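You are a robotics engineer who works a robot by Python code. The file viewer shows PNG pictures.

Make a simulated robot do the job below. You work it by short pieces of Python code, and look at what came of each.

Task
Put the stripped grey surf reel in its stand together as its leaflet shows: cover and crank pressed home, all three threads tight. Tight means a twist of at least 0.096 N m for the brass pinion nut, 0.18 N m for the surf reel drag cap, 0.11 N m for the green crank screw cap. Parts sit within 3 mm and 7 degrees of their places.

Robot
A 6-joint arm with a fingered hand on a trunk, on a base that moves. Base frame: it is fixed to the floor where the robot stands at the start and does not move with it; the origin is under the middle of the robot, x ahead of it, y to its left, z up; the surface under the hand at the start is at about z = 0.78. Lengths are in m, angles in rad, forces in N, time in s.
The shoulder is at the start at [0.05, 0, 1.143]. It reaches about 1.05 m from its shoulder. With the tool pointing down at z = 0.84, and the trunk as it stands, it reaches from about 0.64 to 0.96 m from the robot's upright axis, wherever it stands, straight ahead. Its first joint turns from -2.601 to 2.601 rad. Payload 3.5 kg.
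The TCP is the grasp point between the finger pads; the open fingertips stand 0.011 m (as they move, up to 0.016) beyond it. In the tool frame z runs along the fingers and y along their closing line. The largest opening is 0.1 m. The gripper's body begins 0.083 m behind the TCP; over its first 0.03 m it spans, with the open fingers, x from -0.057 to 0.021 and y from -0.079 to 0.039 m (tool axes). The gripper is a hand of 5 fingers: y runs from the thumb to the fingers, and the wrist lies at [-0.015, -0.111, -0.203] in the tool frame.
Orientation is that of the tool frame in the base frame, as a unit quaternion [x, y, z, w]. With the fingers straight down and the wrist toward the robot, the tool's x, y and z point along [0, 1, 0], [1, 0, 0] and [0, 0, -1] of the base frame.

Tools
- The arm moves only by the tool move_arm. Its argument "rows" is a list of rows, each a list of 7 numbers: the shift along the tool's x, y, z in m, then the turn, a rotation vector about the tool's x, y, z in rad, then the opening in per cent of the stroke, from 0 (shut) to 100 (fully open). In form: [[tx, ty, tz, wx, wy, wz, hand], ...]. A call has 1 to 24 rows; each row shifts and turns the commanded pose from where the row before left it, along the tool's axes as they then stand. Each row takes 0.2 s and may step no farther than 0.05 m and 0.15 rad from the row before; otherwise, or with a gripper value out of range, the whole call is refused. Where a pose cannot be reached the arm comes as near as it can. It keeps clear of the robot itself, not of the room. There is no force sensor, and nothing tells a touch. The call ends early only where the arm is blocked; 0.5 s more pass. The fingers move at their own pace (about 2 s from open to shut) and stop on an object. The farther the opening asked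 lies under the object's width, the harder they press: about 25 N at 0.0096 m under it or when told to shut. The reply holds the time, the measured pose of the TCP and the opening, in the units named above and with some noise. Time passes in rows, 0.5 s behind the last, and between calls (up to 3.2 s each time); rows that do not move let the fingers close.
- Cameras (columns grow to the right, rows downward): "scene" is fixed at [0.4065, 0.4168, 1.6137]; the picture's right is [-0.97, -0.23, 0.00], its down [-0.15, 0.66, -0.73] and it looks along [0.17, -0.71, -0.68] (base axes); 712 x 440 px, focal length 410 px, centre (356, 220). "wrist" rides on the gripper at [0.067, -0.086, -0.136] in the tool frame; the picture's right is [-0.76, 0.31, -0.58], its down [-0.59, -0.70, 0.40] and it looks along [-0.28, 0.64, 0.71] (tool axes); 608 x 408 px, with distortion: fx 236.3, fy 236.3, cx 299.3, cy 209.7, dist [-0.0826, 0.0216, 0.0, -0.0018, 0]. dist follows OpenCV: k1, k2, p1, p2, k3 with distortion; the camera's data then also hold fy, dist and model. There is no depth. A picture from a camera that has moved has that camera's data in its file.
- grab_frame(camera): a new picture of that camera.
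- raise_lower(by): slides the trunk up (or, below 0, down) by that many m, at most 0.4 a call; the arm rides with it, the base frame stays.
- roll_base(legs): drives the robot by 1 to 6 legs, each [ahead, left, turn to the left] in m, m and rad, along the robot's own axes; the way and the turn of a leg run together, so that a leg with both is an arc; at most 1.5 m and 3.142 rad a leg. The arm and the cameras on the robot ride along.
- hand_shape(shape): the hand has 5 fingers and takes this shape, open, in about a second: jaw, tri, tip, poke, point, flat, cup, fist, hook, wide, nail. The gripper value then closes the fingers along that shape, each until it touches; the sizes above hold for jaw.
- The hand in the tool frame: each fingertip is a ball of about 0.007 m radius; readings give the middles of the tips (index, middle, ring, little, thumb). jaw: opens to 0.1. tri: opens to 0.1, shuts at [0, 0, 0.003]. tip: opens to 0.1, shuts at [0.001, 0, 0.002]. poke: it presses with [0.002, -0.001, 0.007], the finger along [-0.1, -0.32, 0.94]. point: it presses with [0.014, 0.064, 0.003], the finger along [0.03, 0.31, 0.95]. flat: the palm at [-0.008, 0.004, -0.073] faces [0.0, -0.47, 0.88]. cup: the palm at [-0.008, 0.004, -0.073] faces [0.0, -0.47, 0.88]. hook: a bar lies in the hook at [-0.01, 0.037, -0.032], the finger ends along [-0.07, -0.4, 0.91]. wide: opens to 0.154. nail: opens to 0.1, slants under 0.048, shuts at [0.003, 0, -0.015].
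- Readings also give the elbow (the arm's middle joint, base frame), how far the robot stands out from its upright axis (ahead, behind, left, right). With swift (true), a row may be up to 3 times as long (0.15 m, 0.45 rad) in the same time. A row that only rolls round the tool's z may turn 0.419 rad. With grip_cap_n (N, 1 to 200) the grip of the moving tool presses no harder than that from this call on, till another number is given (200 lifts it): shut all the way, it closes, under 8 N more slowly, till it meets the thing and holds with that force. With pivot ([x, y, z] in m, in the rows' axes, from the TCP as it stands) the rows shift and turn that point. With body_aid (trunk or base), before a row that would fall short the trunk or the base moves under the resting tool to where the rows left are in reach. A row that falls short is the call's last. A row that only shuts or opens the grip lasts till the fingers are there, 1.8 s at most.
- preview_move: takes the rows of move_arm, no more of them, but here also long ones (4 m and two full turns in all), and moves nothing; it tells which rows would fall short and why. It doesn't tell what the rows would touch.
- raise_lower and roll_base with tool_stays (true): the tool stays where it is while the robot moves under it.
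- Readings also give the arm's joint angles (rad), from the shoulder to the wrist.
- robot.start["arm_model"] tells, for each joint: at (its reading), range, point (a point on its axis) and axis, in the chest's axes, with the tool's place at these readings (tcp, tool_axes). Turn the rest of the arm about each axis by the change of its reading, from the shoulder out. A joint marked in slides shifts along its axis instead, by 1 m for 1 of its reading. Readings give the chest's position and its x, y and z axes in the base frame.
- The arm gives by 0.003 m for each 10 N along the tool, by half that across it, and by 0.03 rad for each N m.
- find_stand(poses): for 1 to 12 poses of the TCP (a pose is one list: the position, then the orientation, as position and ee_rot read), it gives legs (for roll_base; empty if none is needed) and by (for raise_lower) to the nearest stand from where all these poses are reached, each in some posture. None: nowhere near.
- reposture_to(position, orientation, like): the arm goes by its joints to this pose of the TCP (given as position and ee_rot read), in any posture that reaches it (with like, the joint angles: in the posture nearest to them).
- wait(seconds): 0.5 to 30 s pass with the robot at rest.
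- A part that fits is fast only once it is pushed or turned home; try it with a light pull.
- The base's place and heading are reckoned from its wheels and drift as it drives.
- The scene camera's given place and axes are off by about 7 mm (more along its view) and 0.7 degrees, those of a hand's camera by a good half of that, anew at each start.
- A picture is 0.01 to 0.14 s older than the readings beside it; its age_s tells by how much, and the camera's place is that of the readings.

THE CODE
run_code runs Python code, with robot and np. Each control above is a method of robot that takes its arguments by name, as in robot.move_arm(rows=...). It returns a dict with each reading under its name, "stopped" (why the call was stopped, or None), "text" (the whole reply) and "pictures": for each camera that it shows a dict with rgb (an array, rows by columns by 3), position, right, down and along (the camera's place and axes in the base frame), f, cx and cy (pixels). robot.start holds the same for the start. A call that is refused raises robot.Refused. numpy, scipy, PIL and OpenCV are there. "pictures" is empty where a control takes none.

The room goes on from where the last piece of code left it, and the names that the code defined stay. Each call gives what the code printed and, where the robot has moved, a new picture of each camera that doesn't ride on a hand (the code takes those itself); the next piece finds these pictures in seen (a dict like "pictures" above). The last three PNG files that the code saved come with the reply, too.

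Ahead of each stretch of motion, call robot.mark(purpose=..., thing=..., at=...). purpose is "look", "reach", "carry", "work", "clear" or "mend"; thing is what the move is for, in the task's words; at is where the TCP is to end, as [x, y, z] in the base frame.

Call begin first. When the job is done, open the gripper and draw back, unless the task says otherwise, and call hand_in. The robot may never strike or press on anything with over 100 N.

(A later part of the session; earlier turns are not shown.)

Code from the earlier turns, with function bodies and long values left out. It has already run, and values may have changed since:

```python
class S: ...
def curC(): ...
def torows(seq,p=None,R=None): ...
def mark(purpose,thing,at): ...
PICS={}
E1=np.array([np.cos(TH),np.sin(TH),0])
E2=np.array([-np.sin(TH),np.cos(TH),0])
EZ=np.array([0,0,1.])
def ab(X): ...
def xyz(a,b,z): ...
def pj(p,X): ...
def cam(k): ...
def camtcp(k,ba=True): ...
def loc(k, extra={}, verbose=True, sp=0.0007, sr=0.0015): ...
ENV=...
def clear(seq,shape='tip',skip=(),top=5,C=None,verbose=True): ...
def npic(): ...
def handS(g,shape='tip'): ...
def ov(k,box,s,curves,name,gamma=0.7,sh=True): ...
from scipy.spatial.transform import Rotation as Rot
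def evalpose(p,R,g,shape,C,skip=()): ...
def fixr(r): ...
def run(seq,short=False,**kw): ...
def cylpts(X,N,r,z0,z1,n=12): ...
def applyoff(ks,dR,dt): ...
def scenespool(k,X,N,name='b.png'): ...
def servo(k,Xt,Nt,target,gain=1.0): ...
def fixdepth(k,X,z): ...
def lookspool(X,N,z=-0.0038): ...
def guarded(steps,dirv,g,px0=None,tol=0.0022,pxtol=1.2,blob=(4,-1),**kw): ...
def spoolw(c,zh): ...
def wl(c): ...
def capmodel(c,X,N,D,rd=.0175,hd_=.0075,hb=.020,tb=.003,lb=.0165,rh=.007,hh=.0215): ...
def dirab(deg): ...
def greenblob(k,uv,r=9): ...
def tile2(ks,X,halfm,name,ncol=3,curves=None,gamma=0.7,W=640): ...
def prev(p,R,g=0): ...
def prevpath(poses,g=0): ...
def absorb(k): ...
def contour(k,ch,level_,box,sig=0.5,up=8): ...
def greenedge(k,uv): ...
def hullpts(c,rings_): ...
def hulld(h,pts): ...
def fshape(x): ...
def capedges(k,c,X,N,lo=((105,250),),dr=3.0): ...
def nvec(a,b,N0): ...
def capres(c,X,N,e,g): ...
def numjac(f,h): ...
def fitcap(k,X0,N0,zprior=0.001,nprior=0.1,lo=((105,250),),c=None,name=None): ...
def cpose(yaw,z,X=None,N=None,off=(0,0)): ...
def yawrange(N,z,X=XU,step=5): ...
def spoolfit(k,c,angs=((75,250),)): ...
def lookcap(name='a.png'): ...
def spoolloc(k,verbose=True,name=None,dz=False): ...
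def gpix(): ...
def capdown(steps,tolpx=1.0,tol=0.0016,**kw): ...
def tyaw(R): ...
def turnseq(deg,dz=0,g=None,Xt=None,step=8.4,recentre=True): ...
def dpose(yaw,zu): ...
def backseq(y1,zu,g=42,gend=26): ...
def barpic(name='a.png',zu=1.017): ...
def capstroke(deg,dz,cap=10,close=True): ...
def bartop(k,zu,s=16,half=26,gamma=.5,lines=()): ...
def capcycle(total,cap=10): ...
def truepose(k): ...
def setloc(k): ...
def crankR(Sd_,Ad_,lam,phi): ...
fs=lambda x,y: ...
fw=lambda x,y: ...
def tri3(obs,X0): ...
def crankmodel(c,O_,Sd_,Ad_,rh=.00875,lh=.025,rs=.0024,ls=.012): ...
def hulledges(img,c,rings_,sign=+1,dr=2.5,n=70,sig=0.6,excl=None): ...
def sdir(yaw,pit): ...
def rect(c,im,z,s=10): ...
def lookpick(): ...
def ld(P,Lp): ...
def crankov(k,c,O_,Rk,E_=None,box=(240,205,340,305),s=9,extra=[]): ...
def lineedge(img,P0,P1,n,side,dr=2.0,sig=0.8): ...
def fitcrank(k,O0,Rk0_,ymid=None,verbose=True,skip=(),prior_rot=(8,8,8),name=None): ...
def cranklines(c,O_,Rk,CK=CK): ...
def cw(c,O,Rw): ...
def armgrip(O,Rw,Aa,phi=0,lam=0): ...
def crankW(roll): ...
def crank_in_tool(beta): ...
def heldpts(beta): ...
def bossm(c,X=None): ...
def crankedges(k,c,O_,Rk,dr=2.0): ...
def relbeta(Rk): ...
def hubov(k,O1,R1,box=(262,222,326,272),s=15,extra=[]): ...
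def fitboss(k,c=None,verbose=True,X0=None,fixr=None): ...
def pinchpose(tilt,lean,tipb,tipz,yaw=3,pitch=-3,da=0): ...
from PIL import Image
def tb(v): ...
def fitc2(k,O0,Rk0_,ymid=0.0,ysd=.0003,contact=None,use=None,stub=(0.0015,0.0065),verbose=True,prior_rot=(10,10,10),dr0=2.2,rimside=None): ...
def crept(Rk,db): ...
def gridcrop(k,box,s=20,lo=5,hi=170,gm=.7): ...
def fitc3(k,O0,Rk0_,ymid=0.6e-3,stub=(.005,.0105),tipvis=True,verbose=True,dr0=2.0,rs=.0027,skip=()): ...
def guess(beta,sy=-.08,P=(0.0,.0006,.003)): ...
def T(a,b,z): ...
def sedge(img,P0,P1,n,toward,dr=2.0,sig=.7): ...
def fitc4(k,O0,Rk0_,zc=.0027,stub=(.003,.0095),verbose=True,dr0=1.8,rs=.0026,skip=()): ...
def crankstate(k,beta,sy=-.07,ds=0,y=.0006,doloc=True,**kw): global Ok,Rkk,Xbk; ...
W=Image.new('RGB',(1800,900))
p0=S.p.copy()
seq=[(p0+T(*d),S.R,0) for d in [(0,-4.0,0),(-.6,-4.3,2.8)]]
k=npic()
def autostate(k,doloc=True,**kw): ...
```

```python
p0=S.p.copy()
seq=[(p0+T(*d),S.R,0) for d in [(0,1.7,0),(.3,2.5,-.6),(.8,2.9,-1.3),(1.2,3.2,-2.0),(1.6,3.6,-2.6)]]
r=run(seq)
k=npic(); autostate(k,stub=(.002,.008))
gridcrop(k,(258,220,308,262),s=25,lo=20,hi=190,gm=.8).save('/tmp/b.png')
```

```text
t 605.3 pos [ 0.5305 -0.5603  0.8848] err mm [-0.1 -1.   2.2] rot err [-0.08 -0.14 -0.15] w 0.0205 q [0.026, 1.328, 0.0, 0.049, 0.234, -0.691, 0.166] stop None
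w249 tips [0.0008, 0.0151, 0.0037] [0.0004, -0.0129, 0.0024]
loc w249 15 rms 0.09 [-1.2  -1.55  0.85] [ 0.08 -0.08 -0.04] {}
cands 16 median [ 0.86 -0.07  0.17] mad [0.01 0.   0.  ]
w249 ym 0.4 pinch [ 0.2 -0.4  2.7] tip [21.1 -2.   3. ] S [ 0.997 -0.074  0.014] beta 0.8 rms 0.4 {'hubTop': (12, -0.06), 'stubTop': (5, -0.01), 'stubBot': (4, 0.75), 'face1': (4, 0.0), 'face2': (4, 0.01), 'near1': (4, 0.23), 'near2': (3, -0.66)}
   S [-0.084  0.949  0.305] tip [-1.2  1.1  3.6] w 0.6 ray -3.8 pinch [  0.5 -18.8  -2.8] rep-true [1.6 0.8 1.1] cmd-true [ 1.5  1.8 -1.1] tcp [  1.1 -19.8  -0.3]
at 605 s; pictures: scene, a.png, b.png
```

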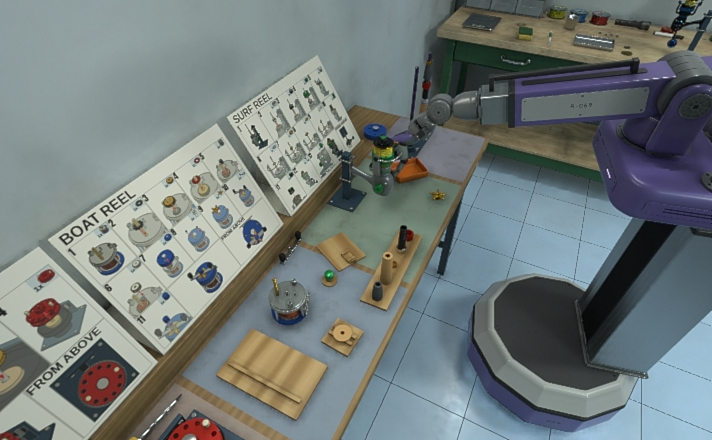

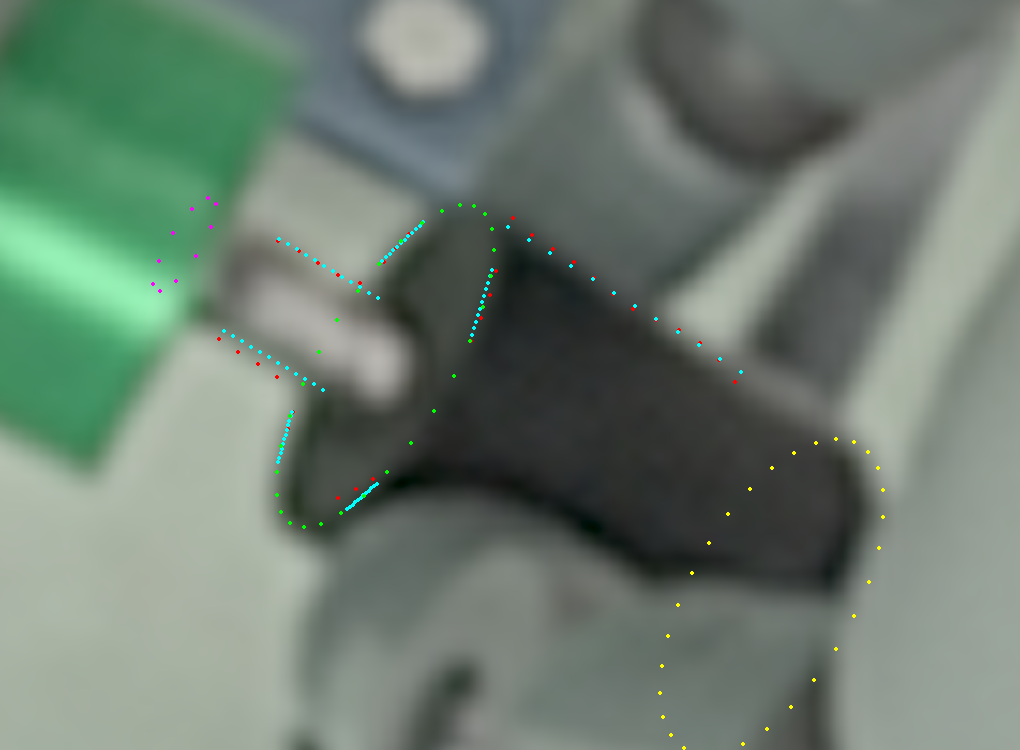

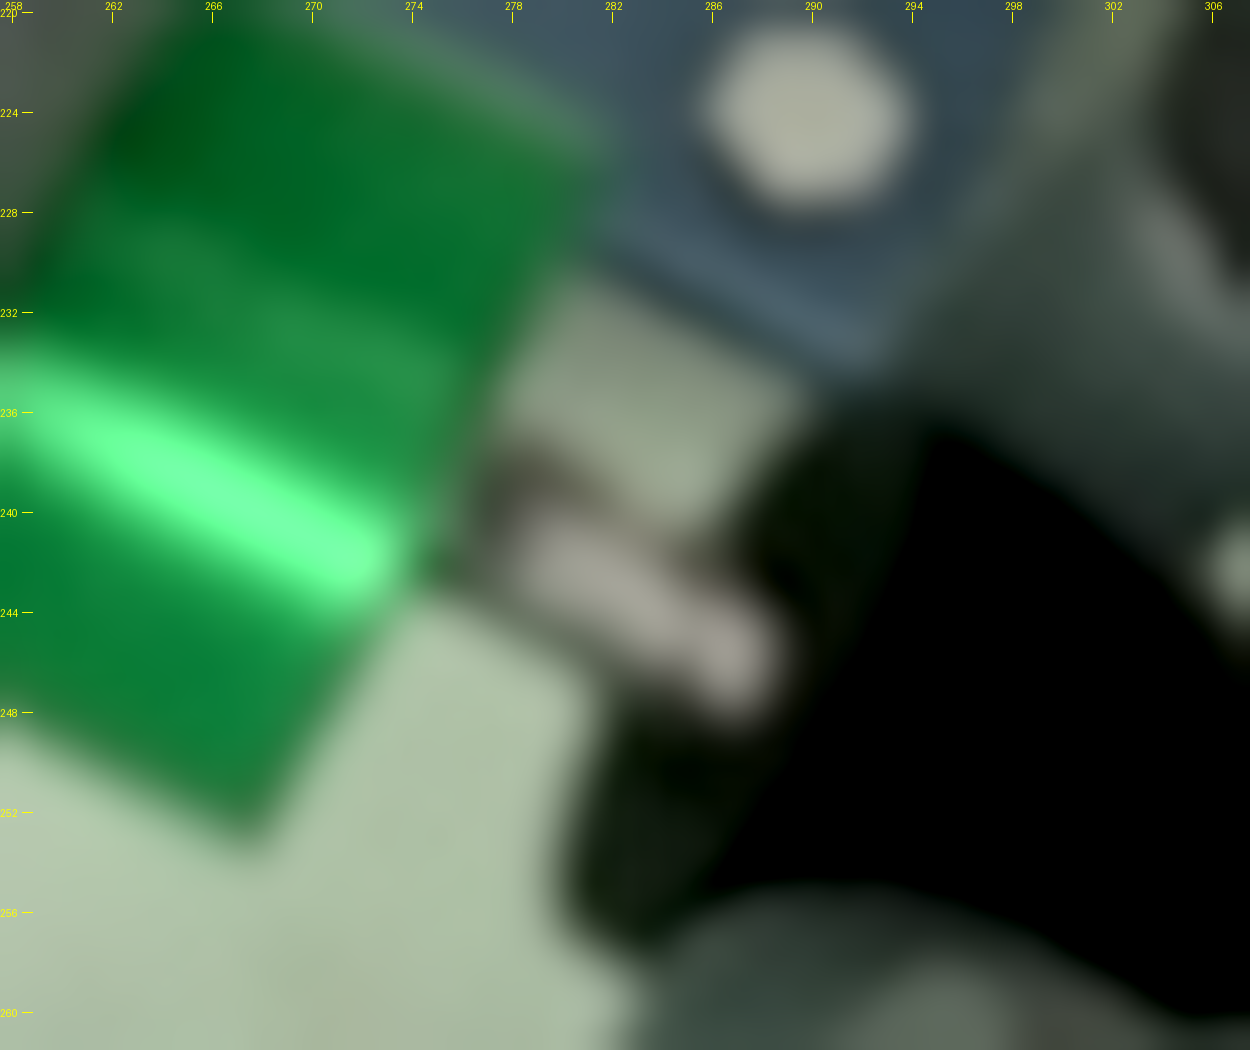

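```python
p0=S.p.copy()
seq=[(p0+T(*d),S.R,0) for d in [(-.3,.5,1.0),(-.6,.8,2.2),(-.9,1.1,3.4),(-1.2,1.6,4.5),(-1.4,2.4,5.4),(-1.5,3.4,5.9)]]
r=run(seq)
k=npic(); loc(k,sp=.002,sr=.003)
try: autostate(k,doloc=False,stub=(.0015,.005))
except Exception as e: print('fit failed',e)
gridcrop(k,(258,220,328,266),s=20,lo=10,hi=190,gm=.7).save('/tmp/b.png')
```

```text
t 606.9 pos [ 0.5299 -0.5552  0.89  ] err mm [-0.1  0.4  1.5] rot err [-0.14  0.12 -0.18] w 0.0132 q [0.017, 1.337, 0.0, 0.047, 0.222, -0.698, 0.183] stop None
w250 tips [0.0009, 0.0141, 0.0024] [0.0018, -0.0125, 0.0017]
loc w250 15 rms 0.11 [-2.4  -1.9   0.75] [-0.01 -0.07  0.05] {}
cands 15 median [9.88 0.01 0.33] mad [0.25 0.02 0.09]
w250 ym 0.1 pinch [ 0.3 -1.8  2.7] tip [21.  -1.6  6.3] S [0.985 0.009 0.172] beta 9.9 rms 0.25 {'hubTop': (12, -0.04), 'stubTop': (6, 0.01), 'stubBot': (6, 0.11), 'face1': (4, 0.06), 'face2': (4, -0.06), 'near1': (4, 0.06), 'near2': (1, -1.13)}
   S [-0.011  0.989  0.146] tip [-2.2  6.1  5.3] w 0.6 ray -5.7 pinch [ -1.9 -14.7   2.2] rep-true [1.  2.  1.4] cmd-true [ 1.2  1.5 -0.2] tcp [ -0.  -15.8   4.6]
at 607 s; pictures: scene, a.png, b.png
```

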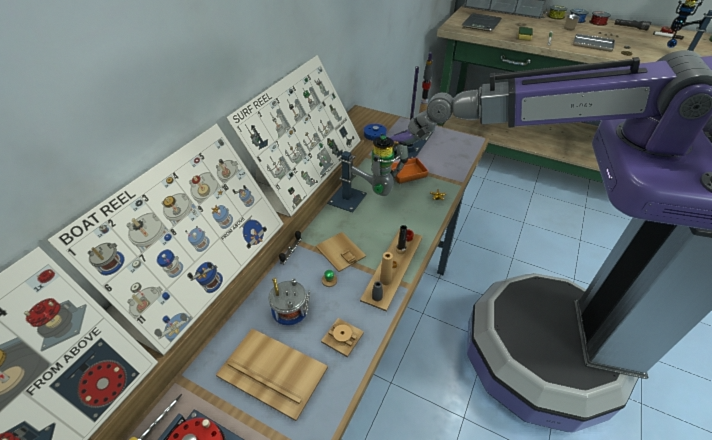

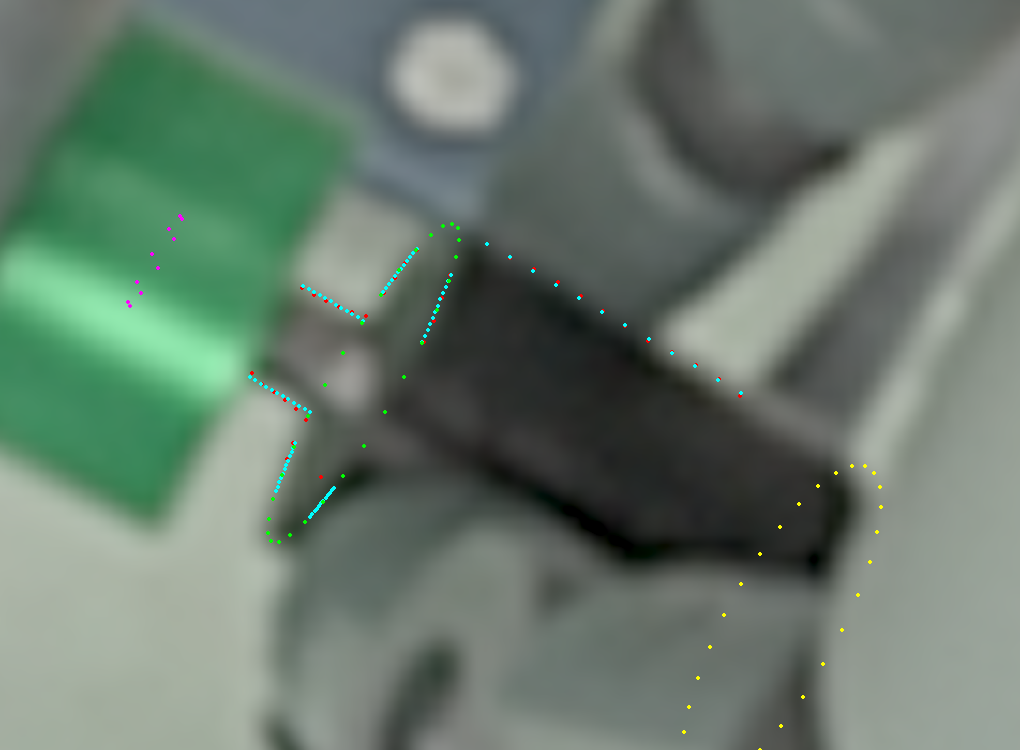

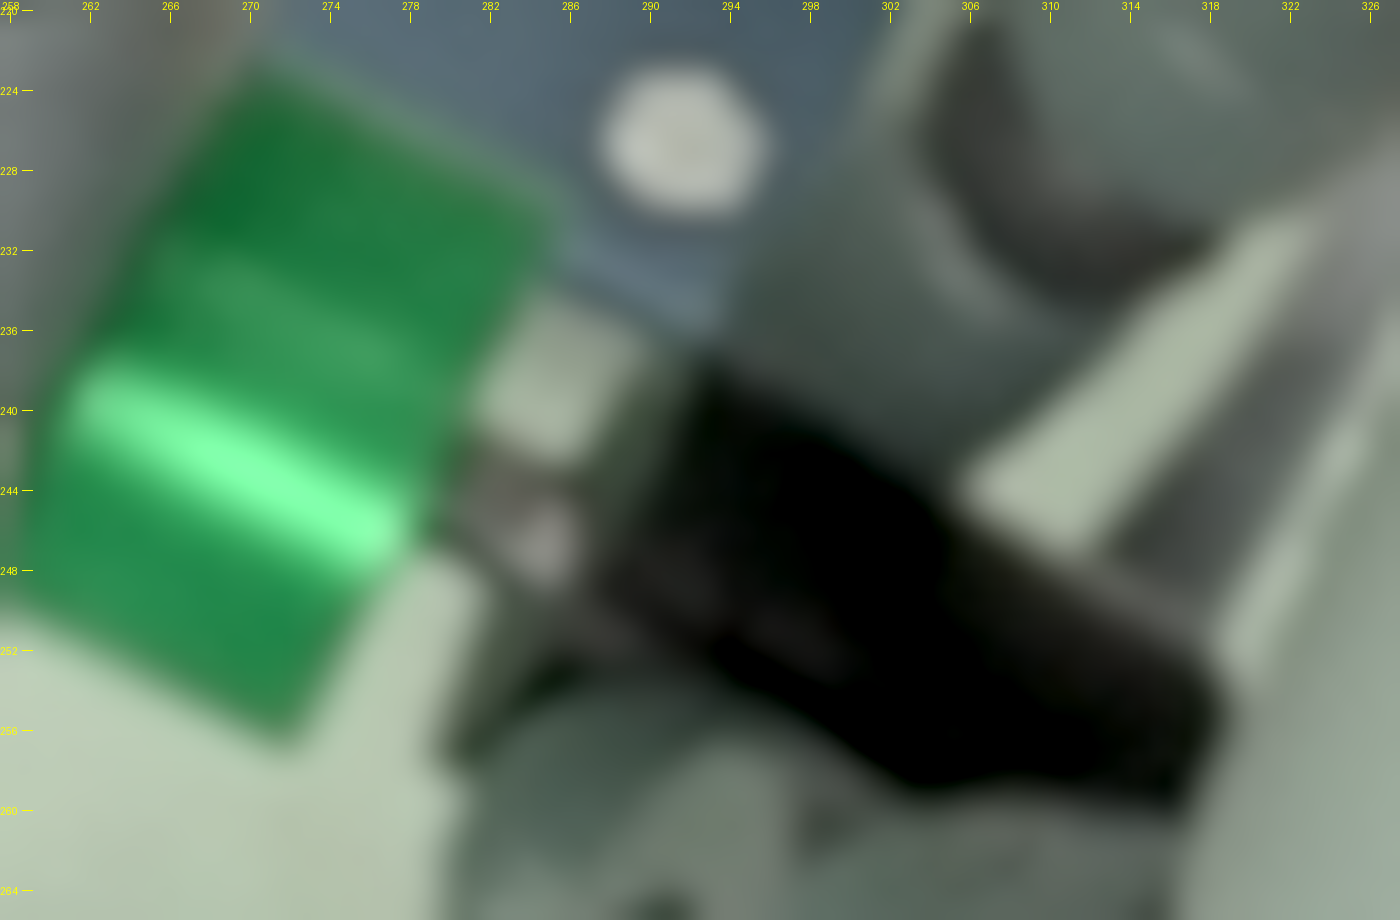

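```python
p0=S.p.copy()
seq=[(p0+T(*d),S.R,0) for d in [(-.1,1.0,.8),(-.2,2.1,1.5),(-.2,3.1,1.8)]]
r=run(seq)
k=npic(); loc(k,sp=.002,sr=.003)
try: crankstate(k,13,0.0,0,y=-.001,doloc=False,skip=('stubTop','stubBot'),dr0=1.5)
except Exception as e: print('fit failed',e)
gridcrop(k,(258,220,328,266),s=20,lo=10,hi=190,gm=.7).save('/tmp/b.png')
```

```text
t 607.8 pos [ 0.5308 -0.5522  0.8904] err mm [0.3 0.4 0.1] rot err [-0.14  0.12 -0.18] w 0.0129 q [0.012, 1.34, 0.0, 0.047, 0.215, -0.702, 0.192] stop None
w251 tips [0.0009, 0.0141, 0.0024] [0.0018, -0.0125, 0.0017]
loc w251 13 rms 0.15 [-1.36 -1.75  0.97] [ 0.07 -0.05 -0.03] {}
w251 ym 0.1 pinch [-0.  -1.6  2.8] tip [19.8 -0.4  9.4] S [0.946 0.058 0.318] beta 18.6 rms 0.14 {'hubTop': (12, 0.01), 'face1': (4, 0.01), 'face2': (4, -0.01), 'near1': (4, 0.12), 'near2': (3, -0.19)}
   S [ 0.032  0.999 -0.006] tip [-1.   8.9  4. ] w 0.9 ray -4.0 pinch [ -1.7 -12.1   4.1] rep-true [ 0.9  1.8 -0.3] cmd-true [ 0.7  1.4 -0.4] tcp [  0.1 -12.9   6.7]
at 608 s; pictures: scene, a.png, b.png
```

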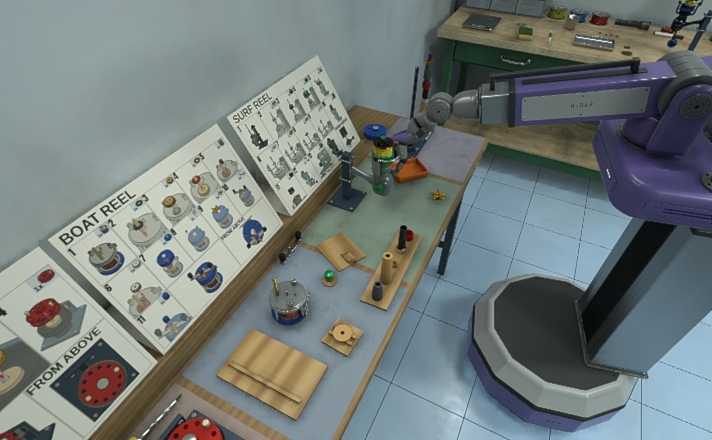

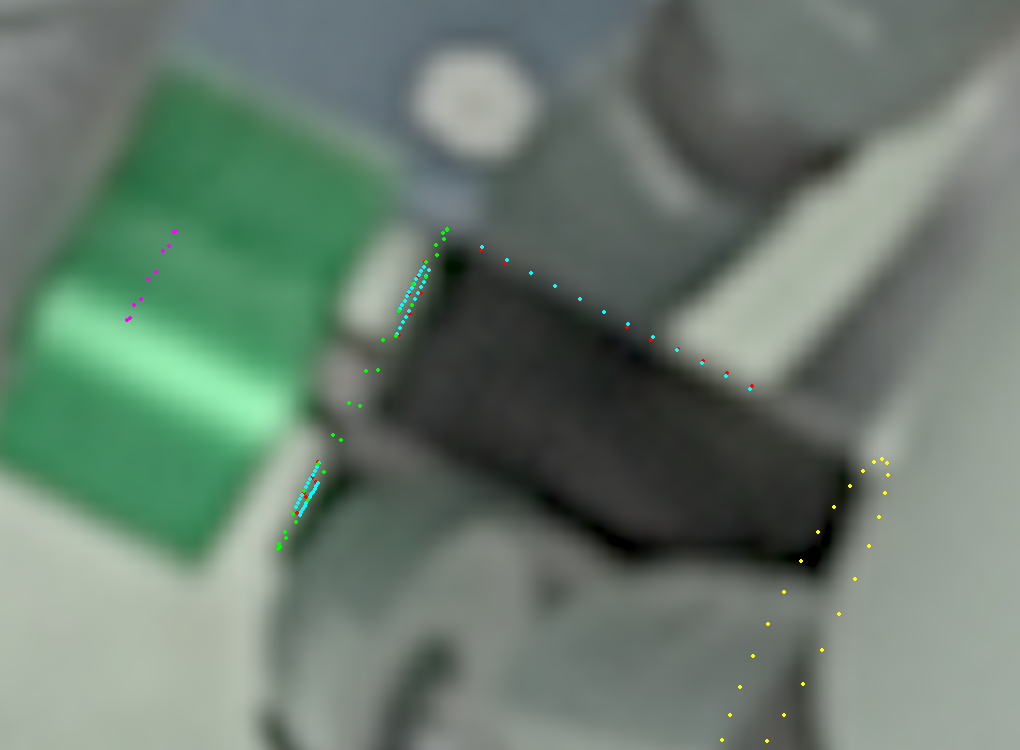

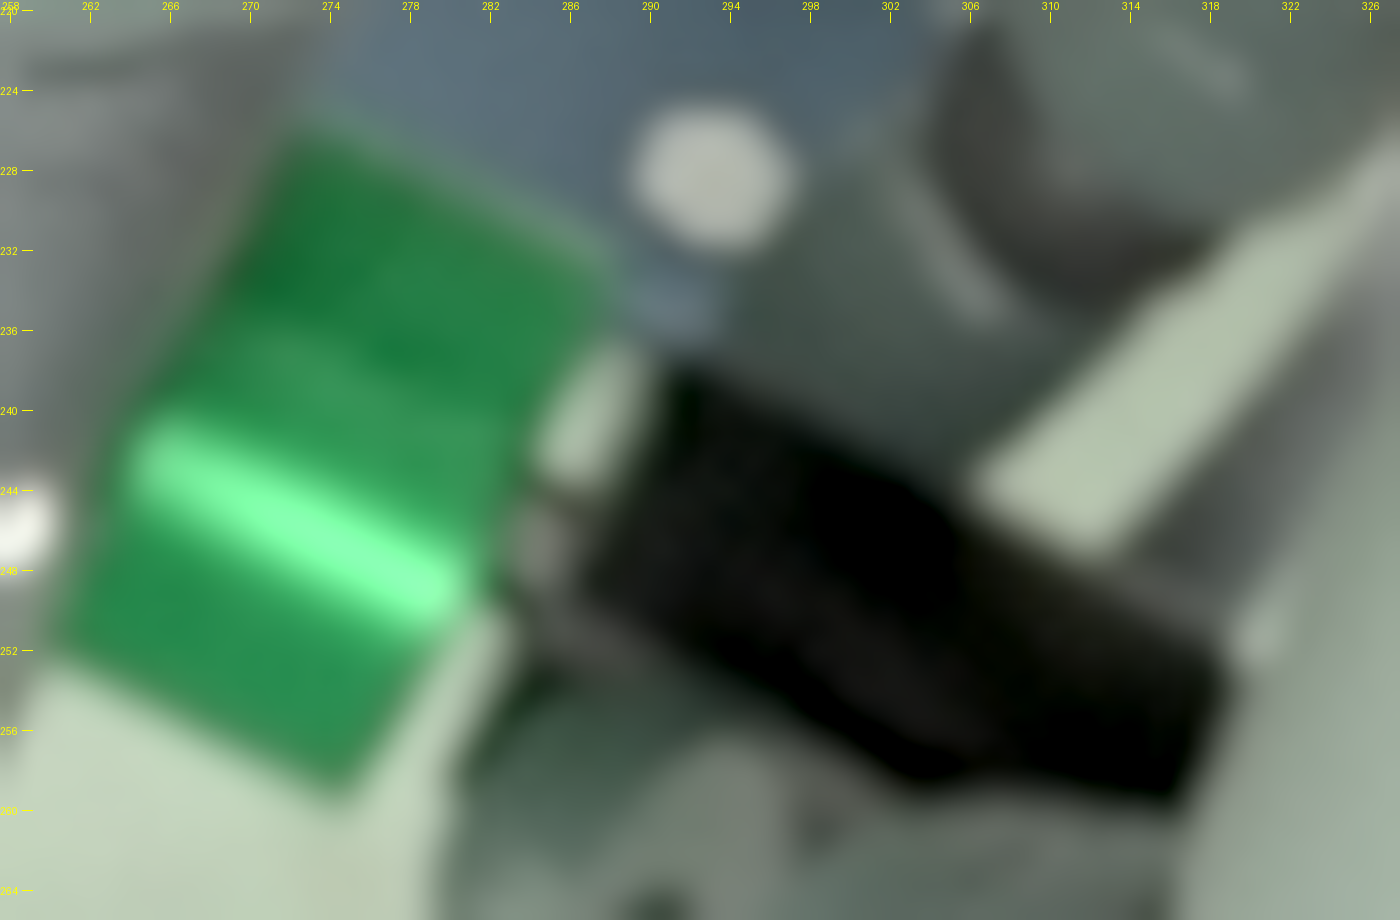

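```python
r=run([(S.p,S.R,0)]*5,grip_cap_n=1)
k=npic()
ov(k,(230,170,390,310),8,[],'/tmp/a.png',gamma=.6)
Image.fromarray(np.clip(PICS[k]['rgb'],0,255).astype(np.uint8)).resize((1216,816)).save('/tmp/b.png')
```

```text
t 609.2 pos [ 0.5307 -0.5521  0.8906] err mm [0.2 0.5 0.3] rot err [-0.05  0.19 -0.17] w 0.0157 q [0.012, 1.34, 0.0, 0.047, 0.216, -0.702, 0.192] stop None
w252 tips [0.0007, 0.0163, 0.0028] [0.0006, -0.0155, 0.0033]
at 609 s; pictures: scene, a.png, b.png
```

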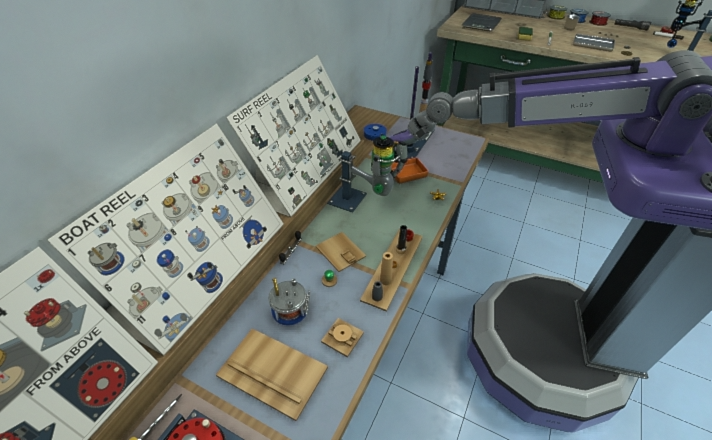

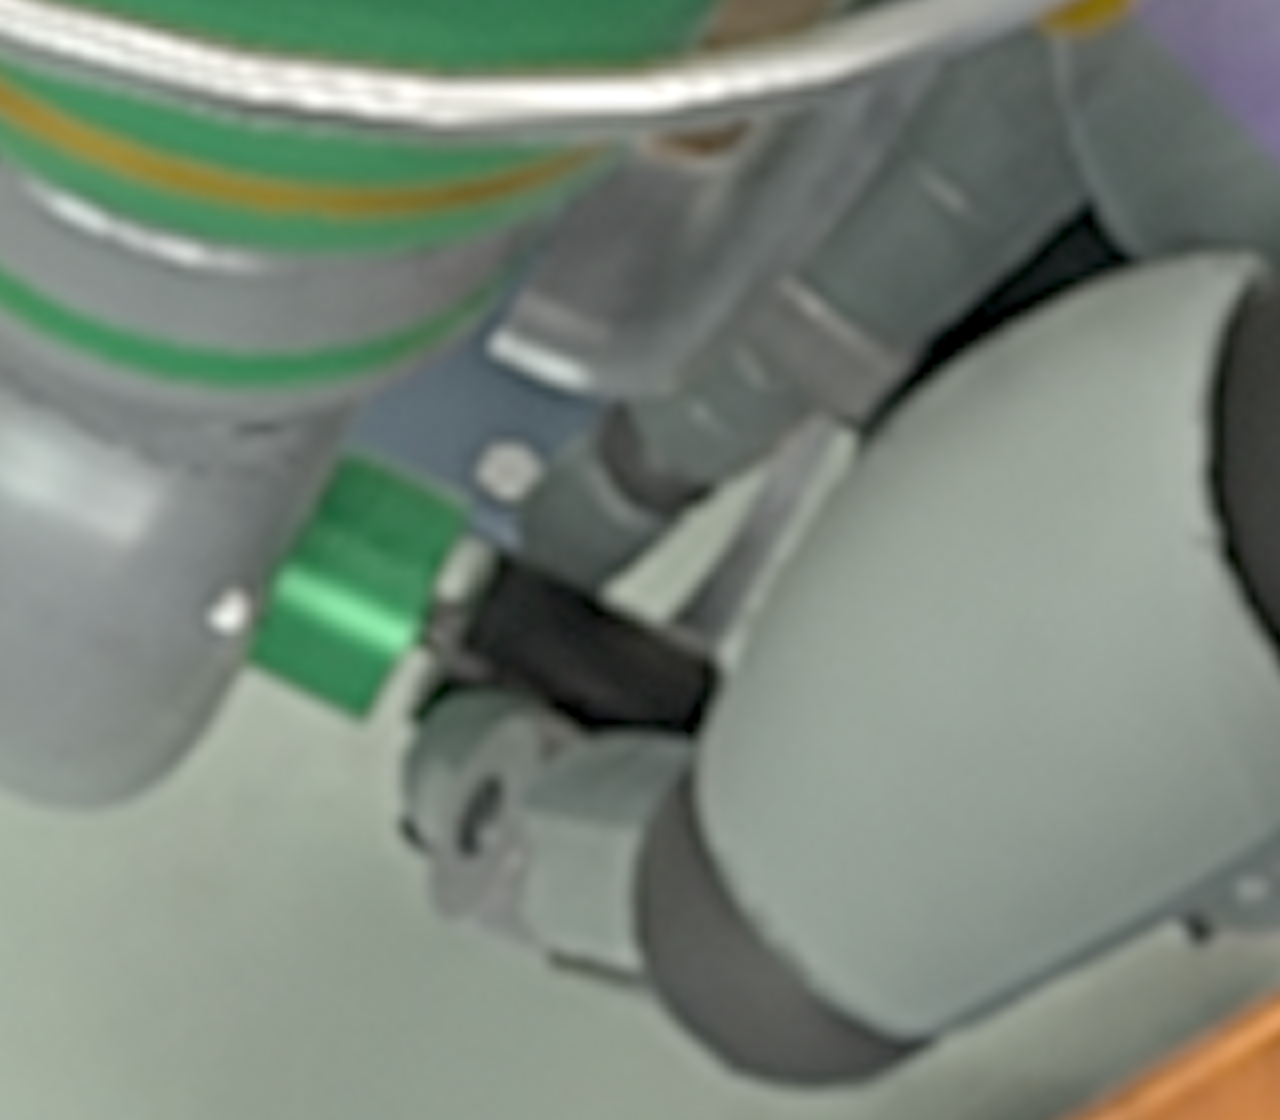

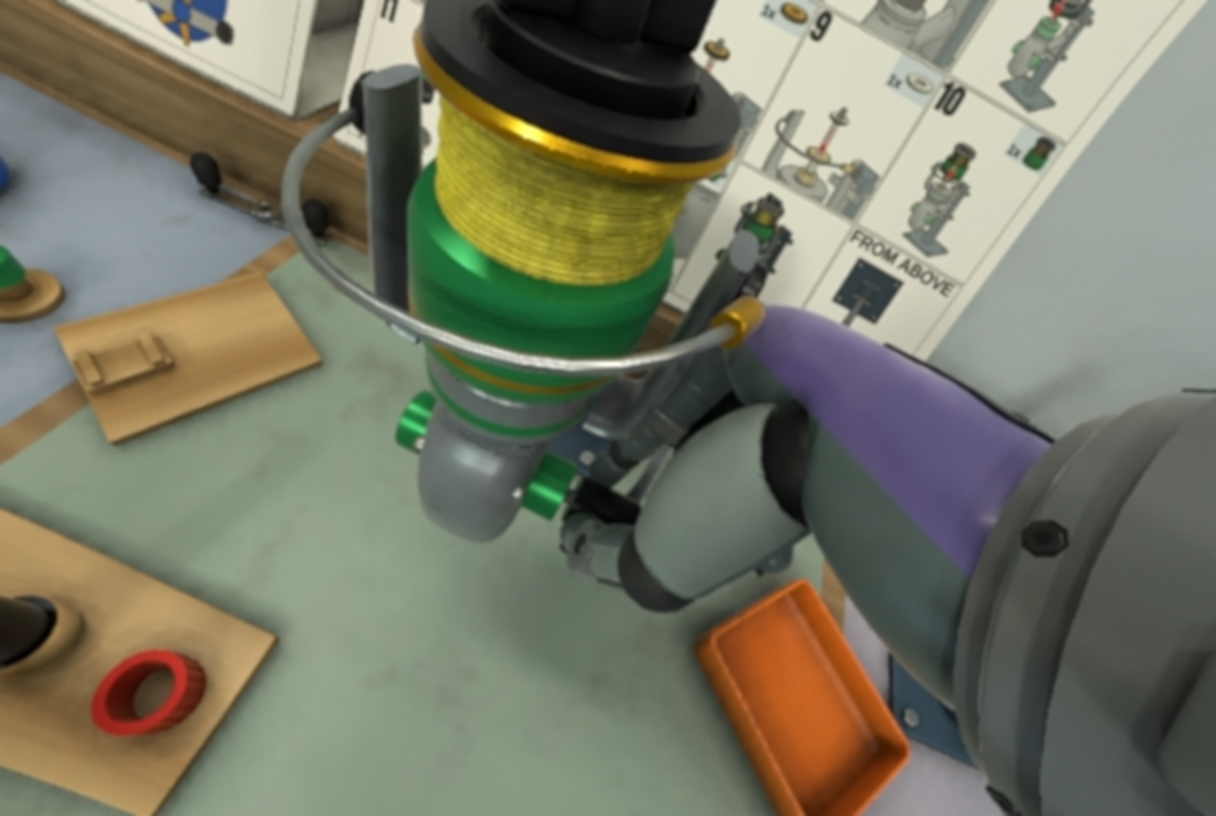

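```python
r=fixr(robot.wait(seconds=2)); S.last=r; k=npic(); print(r['grip_width'])
W=Image.new('RGB',(1800,900)); 
for i,kk in enumerate(['w252',k]): W.paste(ov(kk,(255,195,355,295),9,[],None,gamma=.6),(900*i,0))
W.save('/tmp/a.png')
```

```text
w253 tips [0.0007, 0.0163, 0.0028] [-0.0001, -0.0152, 0.0025]
0.0163
at 611 s; pictures: scene, a.png
```

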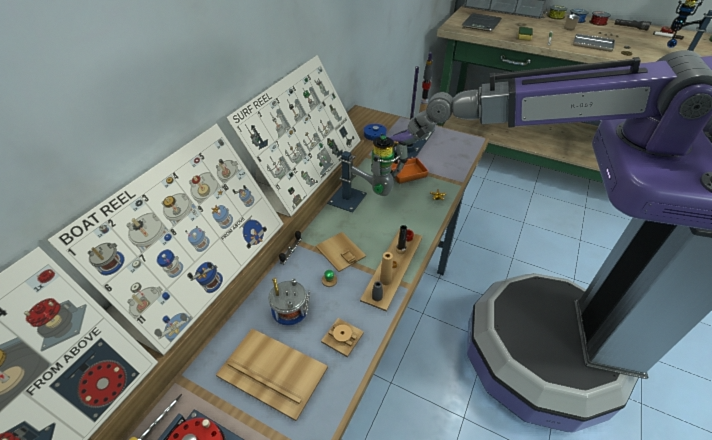

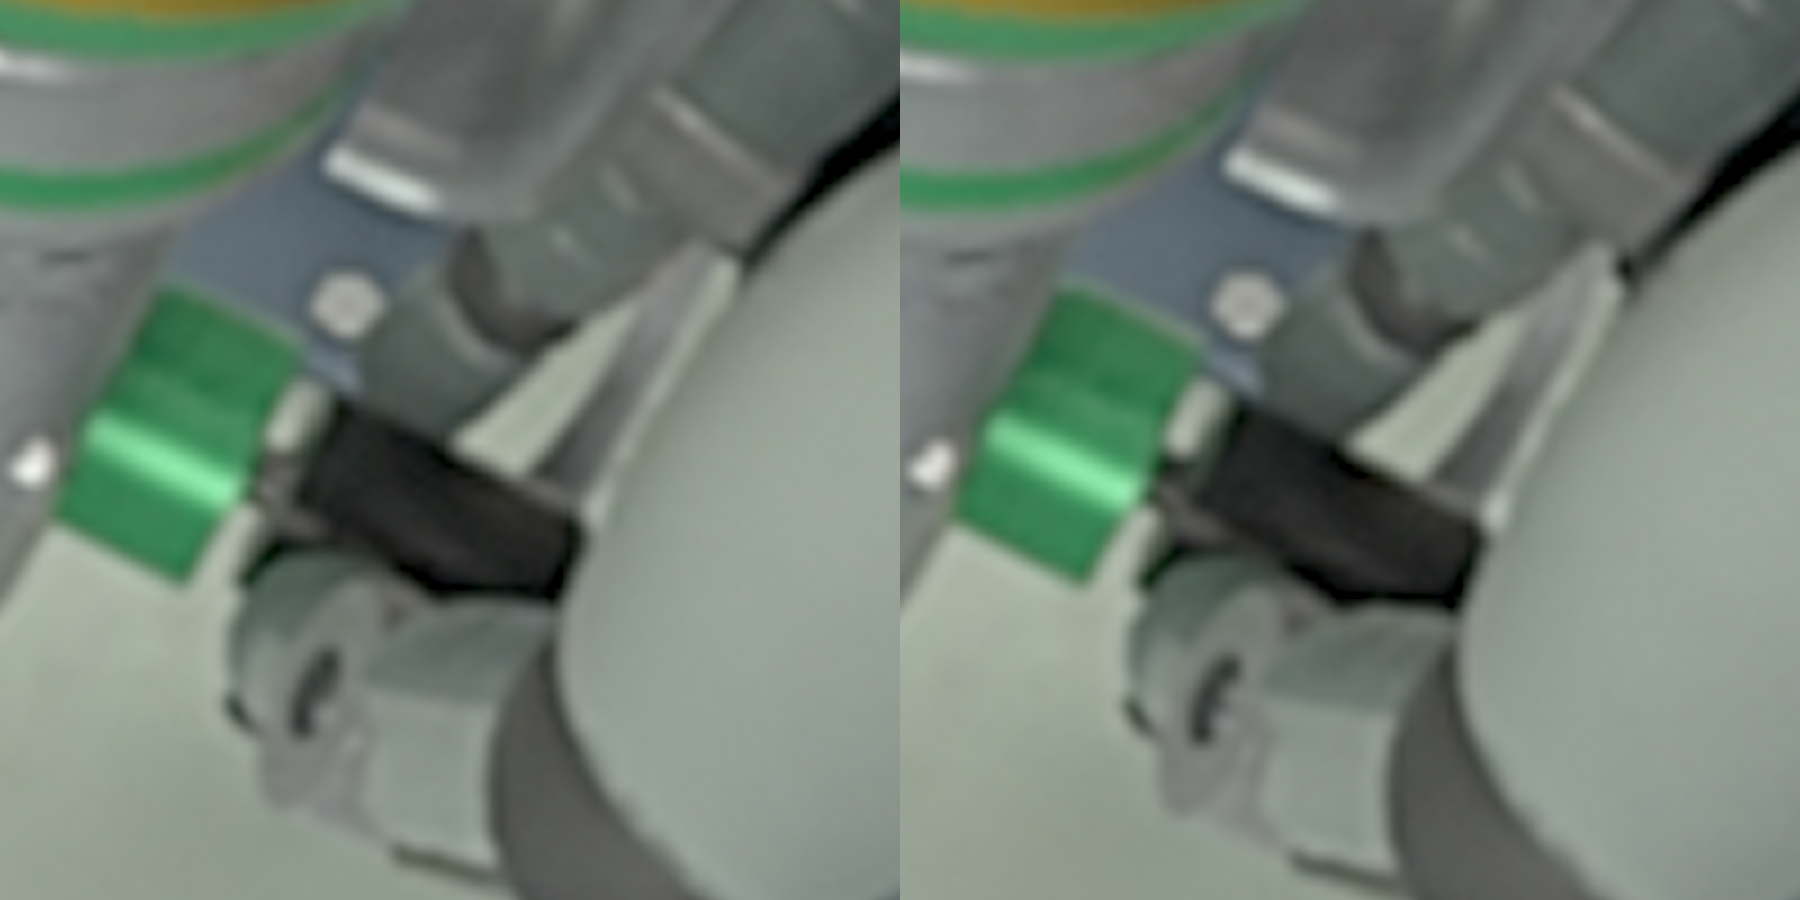

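```python
r=fixr(robot.wait(seconds=6)); S.last=r; k=npic(); print(r['grip_width']); loc(k,sp=.002,sr=.003)
XH=Xbk+T(-1.7,0,4.0)   # hole as the held crank showed it
def crankw(theta,gap=.003,tilt=2,X=None):
    "crank pose for an arm angle theta from straight down toward +a"
    X=XH if X is None else X
    t=np.radians(theta); Sd=E2*np.cos(np.radians(tilt))+EZ*np.sin(np.radians(tilt)); A_=E1*np.sin(t)-EZ*np.cos(t); A_-=Sd*(A_@Sd); A_/=np.linalg.norm(A_)
    return X-(gap+.025)*Sd,np.c_[A_,Sd,np.cross(A_,Sd)]
W=Image.new('RGB',(1800,900)); 
for i,kk in enumerate(['w253',k]):
    if kk!=k: loc(kk,sp=.002,sr=.003)
    c=cam(kk); W.paste(ov(kk,(265,195,365,295),9,[pj(c,np.array([ (lambda O,R:O+R@np.array([.065,-.011,0]))(*crankw(th)) for th in range(0,100,10)])),np.vstack(cw(c,*crankw(80))[:3])],None,gamma=.6),(900*i,0))
W.save('/tmp/a.png')
```

```text
w254 tips [0.0007, 0.0163, 0.0028] [-0.0001, -0.0152, 0.0025]
0.0163
loc w254 13 rms 0.15 [-1.31 -1.63  1.06] [ 0.06 -0.04 -0.03] {}
loc w253 13 rms 0.16 [-1.33 -1.64  1.03] [ 0.07 -0.04 -0.03] {}
at 617 s; pictures: scene, a.png
```

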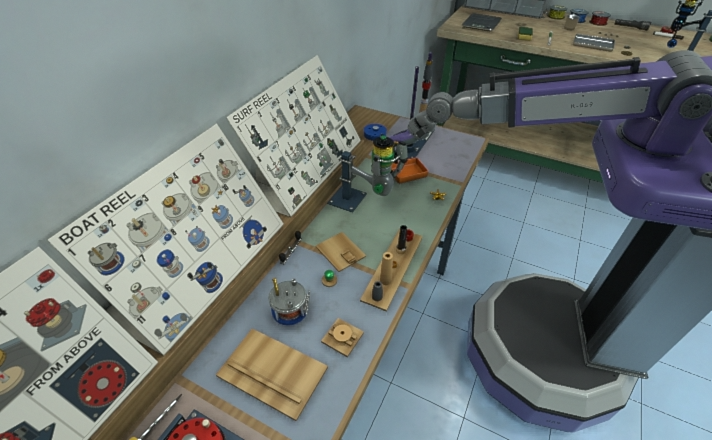

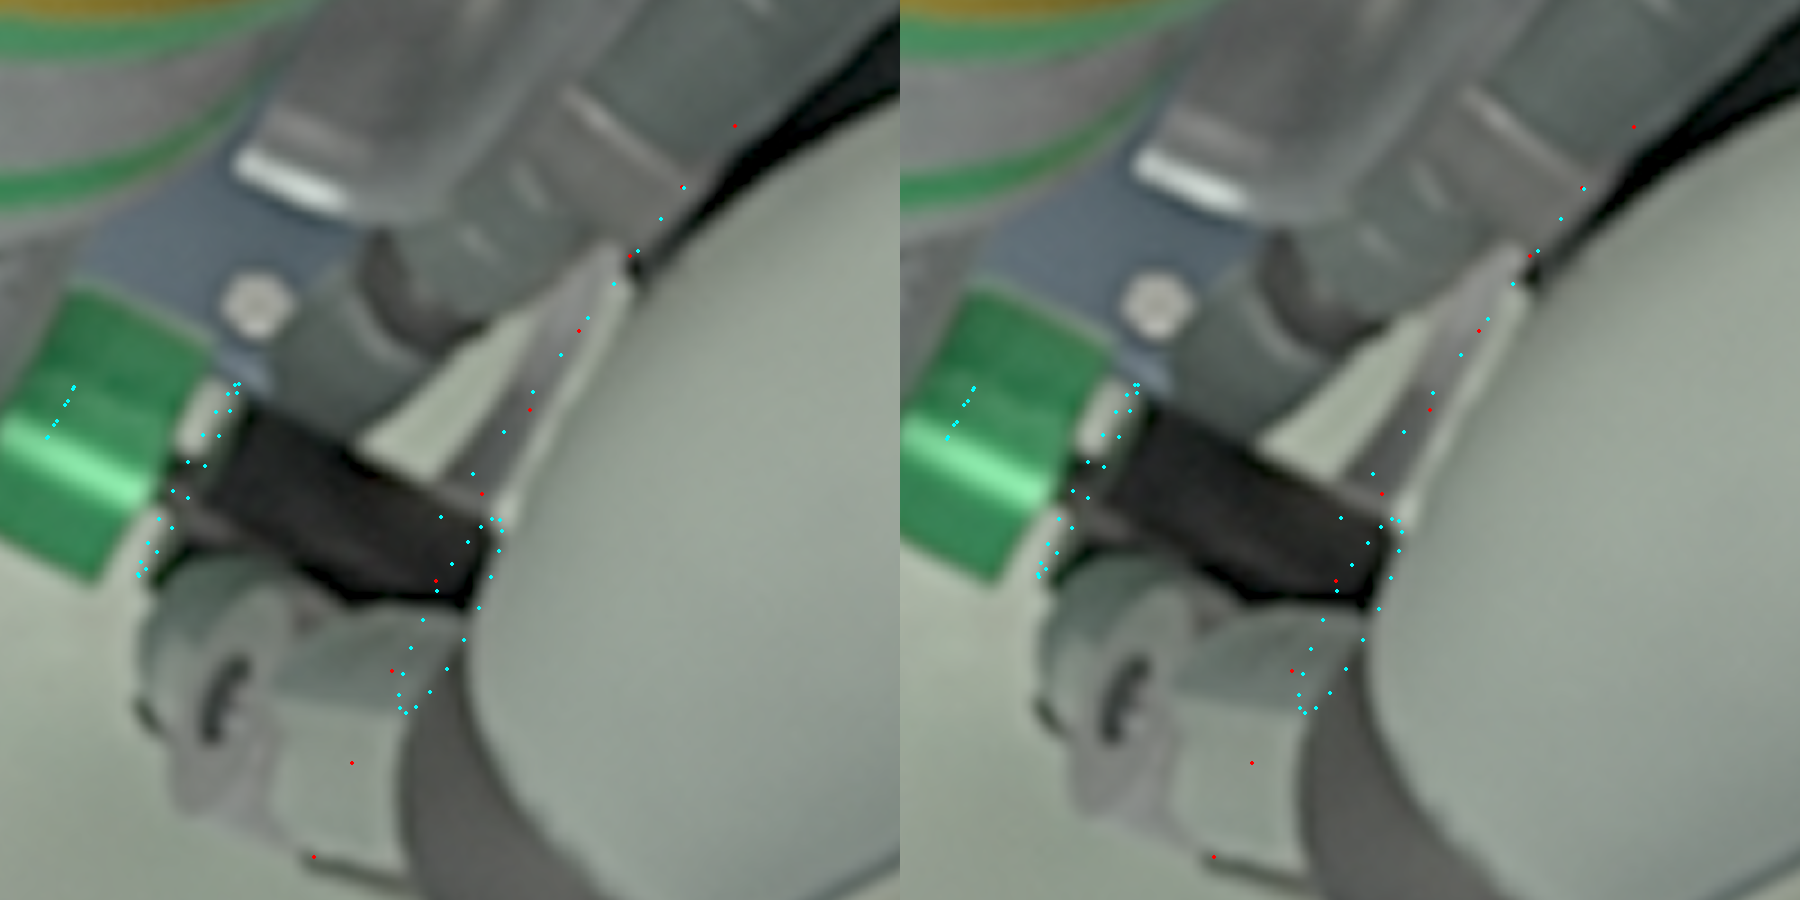

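```python
k='w254'; p_,R_=camtcp(k)
print(set(handS(18,'tip')[0]), list(ENV))
PINw=p_+R_@np.array([0,.0003,.0028])
print('pinch',ab(PINw),'XH',ab(XH))
zt=tb(R_[:,2]); print('tool z',zt.round(3),'y',tb(R_[:,1]).round(3))
def turned(dp,dl,R0=None):
    R0=R_ if R0 is None else R0
    Rl=R0@Rot.from_rotvec([0,np.radians(dl),0]).as_matrix()
    return Rot.from_rotvec(np.radians(dp)*E2).as_matrix()@Rl
print(tb(turned(0,10)[:,2]).round(3),tb(turned(30,0)[:,1]).round(3))
for dl in (0,10,17,25):
    for dp in (0,15,30,40,50):
        R=turned(dp,dl); p=PINw-R@np.array([0,.0003,.0028]); q,e,cl=evalpose(p,R,18,'tip',curC(),skip=('boss',))
        print(dl,dp,q.round(2),round(e,4),cl)
```

```text
{'curled', 'flange', 'camera', 'palm', 'thumb', 'wrist', 'index'} ['table', 'wall', 'shelf', 'leaf', 'rodA', 'rodB', 'shaft', 'body', 'post', 'stem', 'tray', 'boat', 'cork', 'blue', 'disc', 'armL', 'armR', 'bail', 'spool', 'cap', 'boss']
pinch [ 0.6478 -0.4082  0.8883] XH [ 0.6459 -0.3963  0.888 ]
tool z [-0.057  0.315 -0.948] y [ 0.998  0.026 -0.051]
[-0.057  0.475 -0.878] [ 0.839  0.026 -0.543]
0 0 [ 0.02  1.34  0.    0.05  0.22 -0.7   0.19] 0.0 [('armR', 9, 'index'), ('bail', 12, 'palm'), ('body', 15, 'index')]
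0 15 [ 0.04  1.39  0.    0.09  0.24 -1.01  0.24] 0.0 [('armR', 9, 'thumb'), ('body', 15, 'index'), ('bail', 16, 'palm')]
0 30 [ 0.05  1.41  0.    0.15  0.26 -1.29  0.29] 0.0 [('armR', 5, 'thumb'), ('body', 14, 'index'), ('spool', 20, 'thumb')]
0 40 [ 0.06  1.42  0.    0.19  0.28 -1.46  0.32] 0.0 [('armR', 2, 'thumb'), ('body', 14, 'index'), ('disc', 20, 'thumb')]
0 50 [ 0.07  1.41  0.    0.22  0.31 -1.62  0.35] 0.0 [('armR', 2, 'thumb'), ('body', 14, 'index'), ('disc', 19, 'thumb')]
10 0 [ 0.08  1.3   0.    0.04  0.51 -0.67  0.01] 0.0 [('armR', 15, 'index'), ('body', 15, 'index'), ('stem', 27, 'index')]
10 15 [ 0.09  1.36  0.    0.09  0.43 -0.97  0.18] 0.0 [('body', 15, 'index'), ('armR', 18, 'thumb'), ('stem', 28, 'index')]
10 30 [ 0.1   1.39  0.    0.14  0.41 -1.24  0.29] 0.0 [('armR', 10, 'thumb'), ('body', 14, 'index'), ('disc', 26, 'thumb')]
10 40 [ 0.11  1.39  0.    0.17  0.42 -1.4   0.35] 0.0 [('armR', 7, 'thumb'), ('body', 14, 'index'), ('disc', 24, 'thumb')]
10 50 [ 0.12  1.39  0.    0.21  0.43 -1.56  0.41] 0.0 [('armR', 7, 'thumb'), ('body', 14, 'index'), ('disc', 22, 'thumb')]
17 0 [ 0.12  1.28  0.    0.05  0.71 -0.68 -0.11] 0.0 [('body', 15, 'index'), ('armR', 19, 'index'), ('stem', 27, 'index')]
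17 15 [ 0.13  1.33  0.    0.08  0.57 -0.94  0.13] 0.0 [('body', 14, 'index'), ('armR', 21, 'thumb'), ('stem', 28, 'index')]
17 30 [ 0.14  1.37  0.    0.13  0.52 -1.2   0.29] 0.0 [('armR', 14, 'thumb'), ('body', 14, 'index'), ('disc', 28, 'thumb')]
17 40 [ 0.14  1.37  0.    0.16  0.51 -1.36  0.37] 0.0 [('armR', 10, 'thumb'), ('body', 14, 'index'), ('disc', 26, 'thumb')]
17 50 [ 0.15  1.37  0.    0.2   0.51 -1.52  0.45] 0.0 [('armR', 10, 'thumb'), ('body', 14, 'index'), ('disc', 24, 'thumb')]
25 0 [ 0.16  1.24  0.    0.05  0.94 -0.7  -0.25] 0.0 [('body', 15, 'index'), ('armR', 24, 'index'), ('stem', 27, 'index')]
25 15 [ 0.16  1.3   0.    0.08  0.74 -0.93  0.07] 0.0 [('body', 14, 'index'), ('armR', 24, 'thumb'), ('stem', 28, 'index')]
25 30 [ 0.17  1.33  0.    0.12  0.65 -1.16  0.28] 0.0 [('body', 14, 'index'), ('armR', 17, 'thumb'), ('stem', 29, 'index')]
25 40 [ 0.17  1.34  0.    0.15  0.62 -1.32  0.39] 0.0 [('body', 14, 'index'), ('armR', 14, 'thumb'), ('disc', 28, 'thumb')]
25 50 [ 0.18  1.35  0.    0.18  0.61 -1.46  0.49] 0.0 [('armR', 13, 'thumb'), ('body', 14, 'index'), ('disc', 26, 'thumb')]
at 617 s; pictures: none, as the robot has not moved
```

```python
XH=xyz(0.6476,-0.3963,0.8845)
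co=S.p-p_; dRc=S.R@R_.T
def about(dp,dl):
    Rl=R_@Rot.from_rotvec([0,np.radians(dl),0]).as_matrix(); pl=PINw-Rl@np.array([0,.0003,.0028])
    Q=Rot.from_rotvec(np.radians(dp)*E2).as_matrix(); return XH+Q@(pl-XH)+co, dRc@Q@Rl
f=np.array([.06,.17,.29,.41,.53,.65,.77,.88,.96,1])
seq=[(*about(45*t,15*min(1,t*1.4)),0) for t in f]
clear([(p-co,R,18) for p,R,g in seq],skip=('boss',)); prev(seq) if 'prev' in globals() else None
```

```text
clear: armR 10(thumb@9), body 14(index@9), bail 15(palm@0), disc 25(thumb@9), stem 27(index@0)
Traceback (most recent call last):
  File "code373", line 8, in <module>
    clear([(p-co,R,18) for p,R,g in seq],skip=('boss',)); prev(seq) if 'prev' in globals() else None
                                                          ~~~~^^^^^
TypeError: prev() missing 1 required positional argument: 'R'
at 617 s; pictures: none, as the robot has not moved
```

```python
pv=robot.preview_move(rows=torows(seq)); print(pv['text'][:300])
if 'every row is in reach' in pv['text']:
    mark('work','crank',seq[-1][0])
    r=run(seq,grip_cap_n=1.5)
    k=npic()
    try: loc(k,sp=.002,sr=.003)
    except Exception as e: print('loc failed',e)
    c=cam(k)
    ov(k,(235,180,375,300),9,[pj(c,np.array([ (lambda O,R:O+R@np.array([.065,-.011,0]))(*crankw(th)) for th in range(-20,60,10)])),np.vstack(cw(c,*crankw(27))[:3]),bossm(c,XH)[0]],'/tmp/a.png',gamma=.6)
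    Image.fromarray(np.clip(PICS[k]['rgb'],0,255).astype(np.uint8)).resize((1216,816)).save('/tmp/b.png')
```

```text
every row is in reach
fingertips at the last pose, as now bent (base frame): [[0.537, -0.553, 0.875], [0.531, -0.582, 0.915], [0.524, -0.597, 0.917], [0.523, -0.61, 0.916], [0.517, -0.549, 0.899]]
t 619.6 pos [ 0.5345 -0.5538  0.8901] err mm [-0.   0.5  2. ] rot err [ 0.19 -0.14 -0.35] w 0.0155 q [0.133, 1.379, 0.0, 0.187, 0.489, -1.452, 0.407] stop None
w255 tips [0.0009, 0.0159, 0.0033] [-0.0004, -0.0147, 0.003]
loc w255 3 rms 0.13 [ 0.65 -3.47 -0.87] [ 0.18 -0.06 -0.22] {}
at 620 s; pictures: scene, a.png, b.png
```

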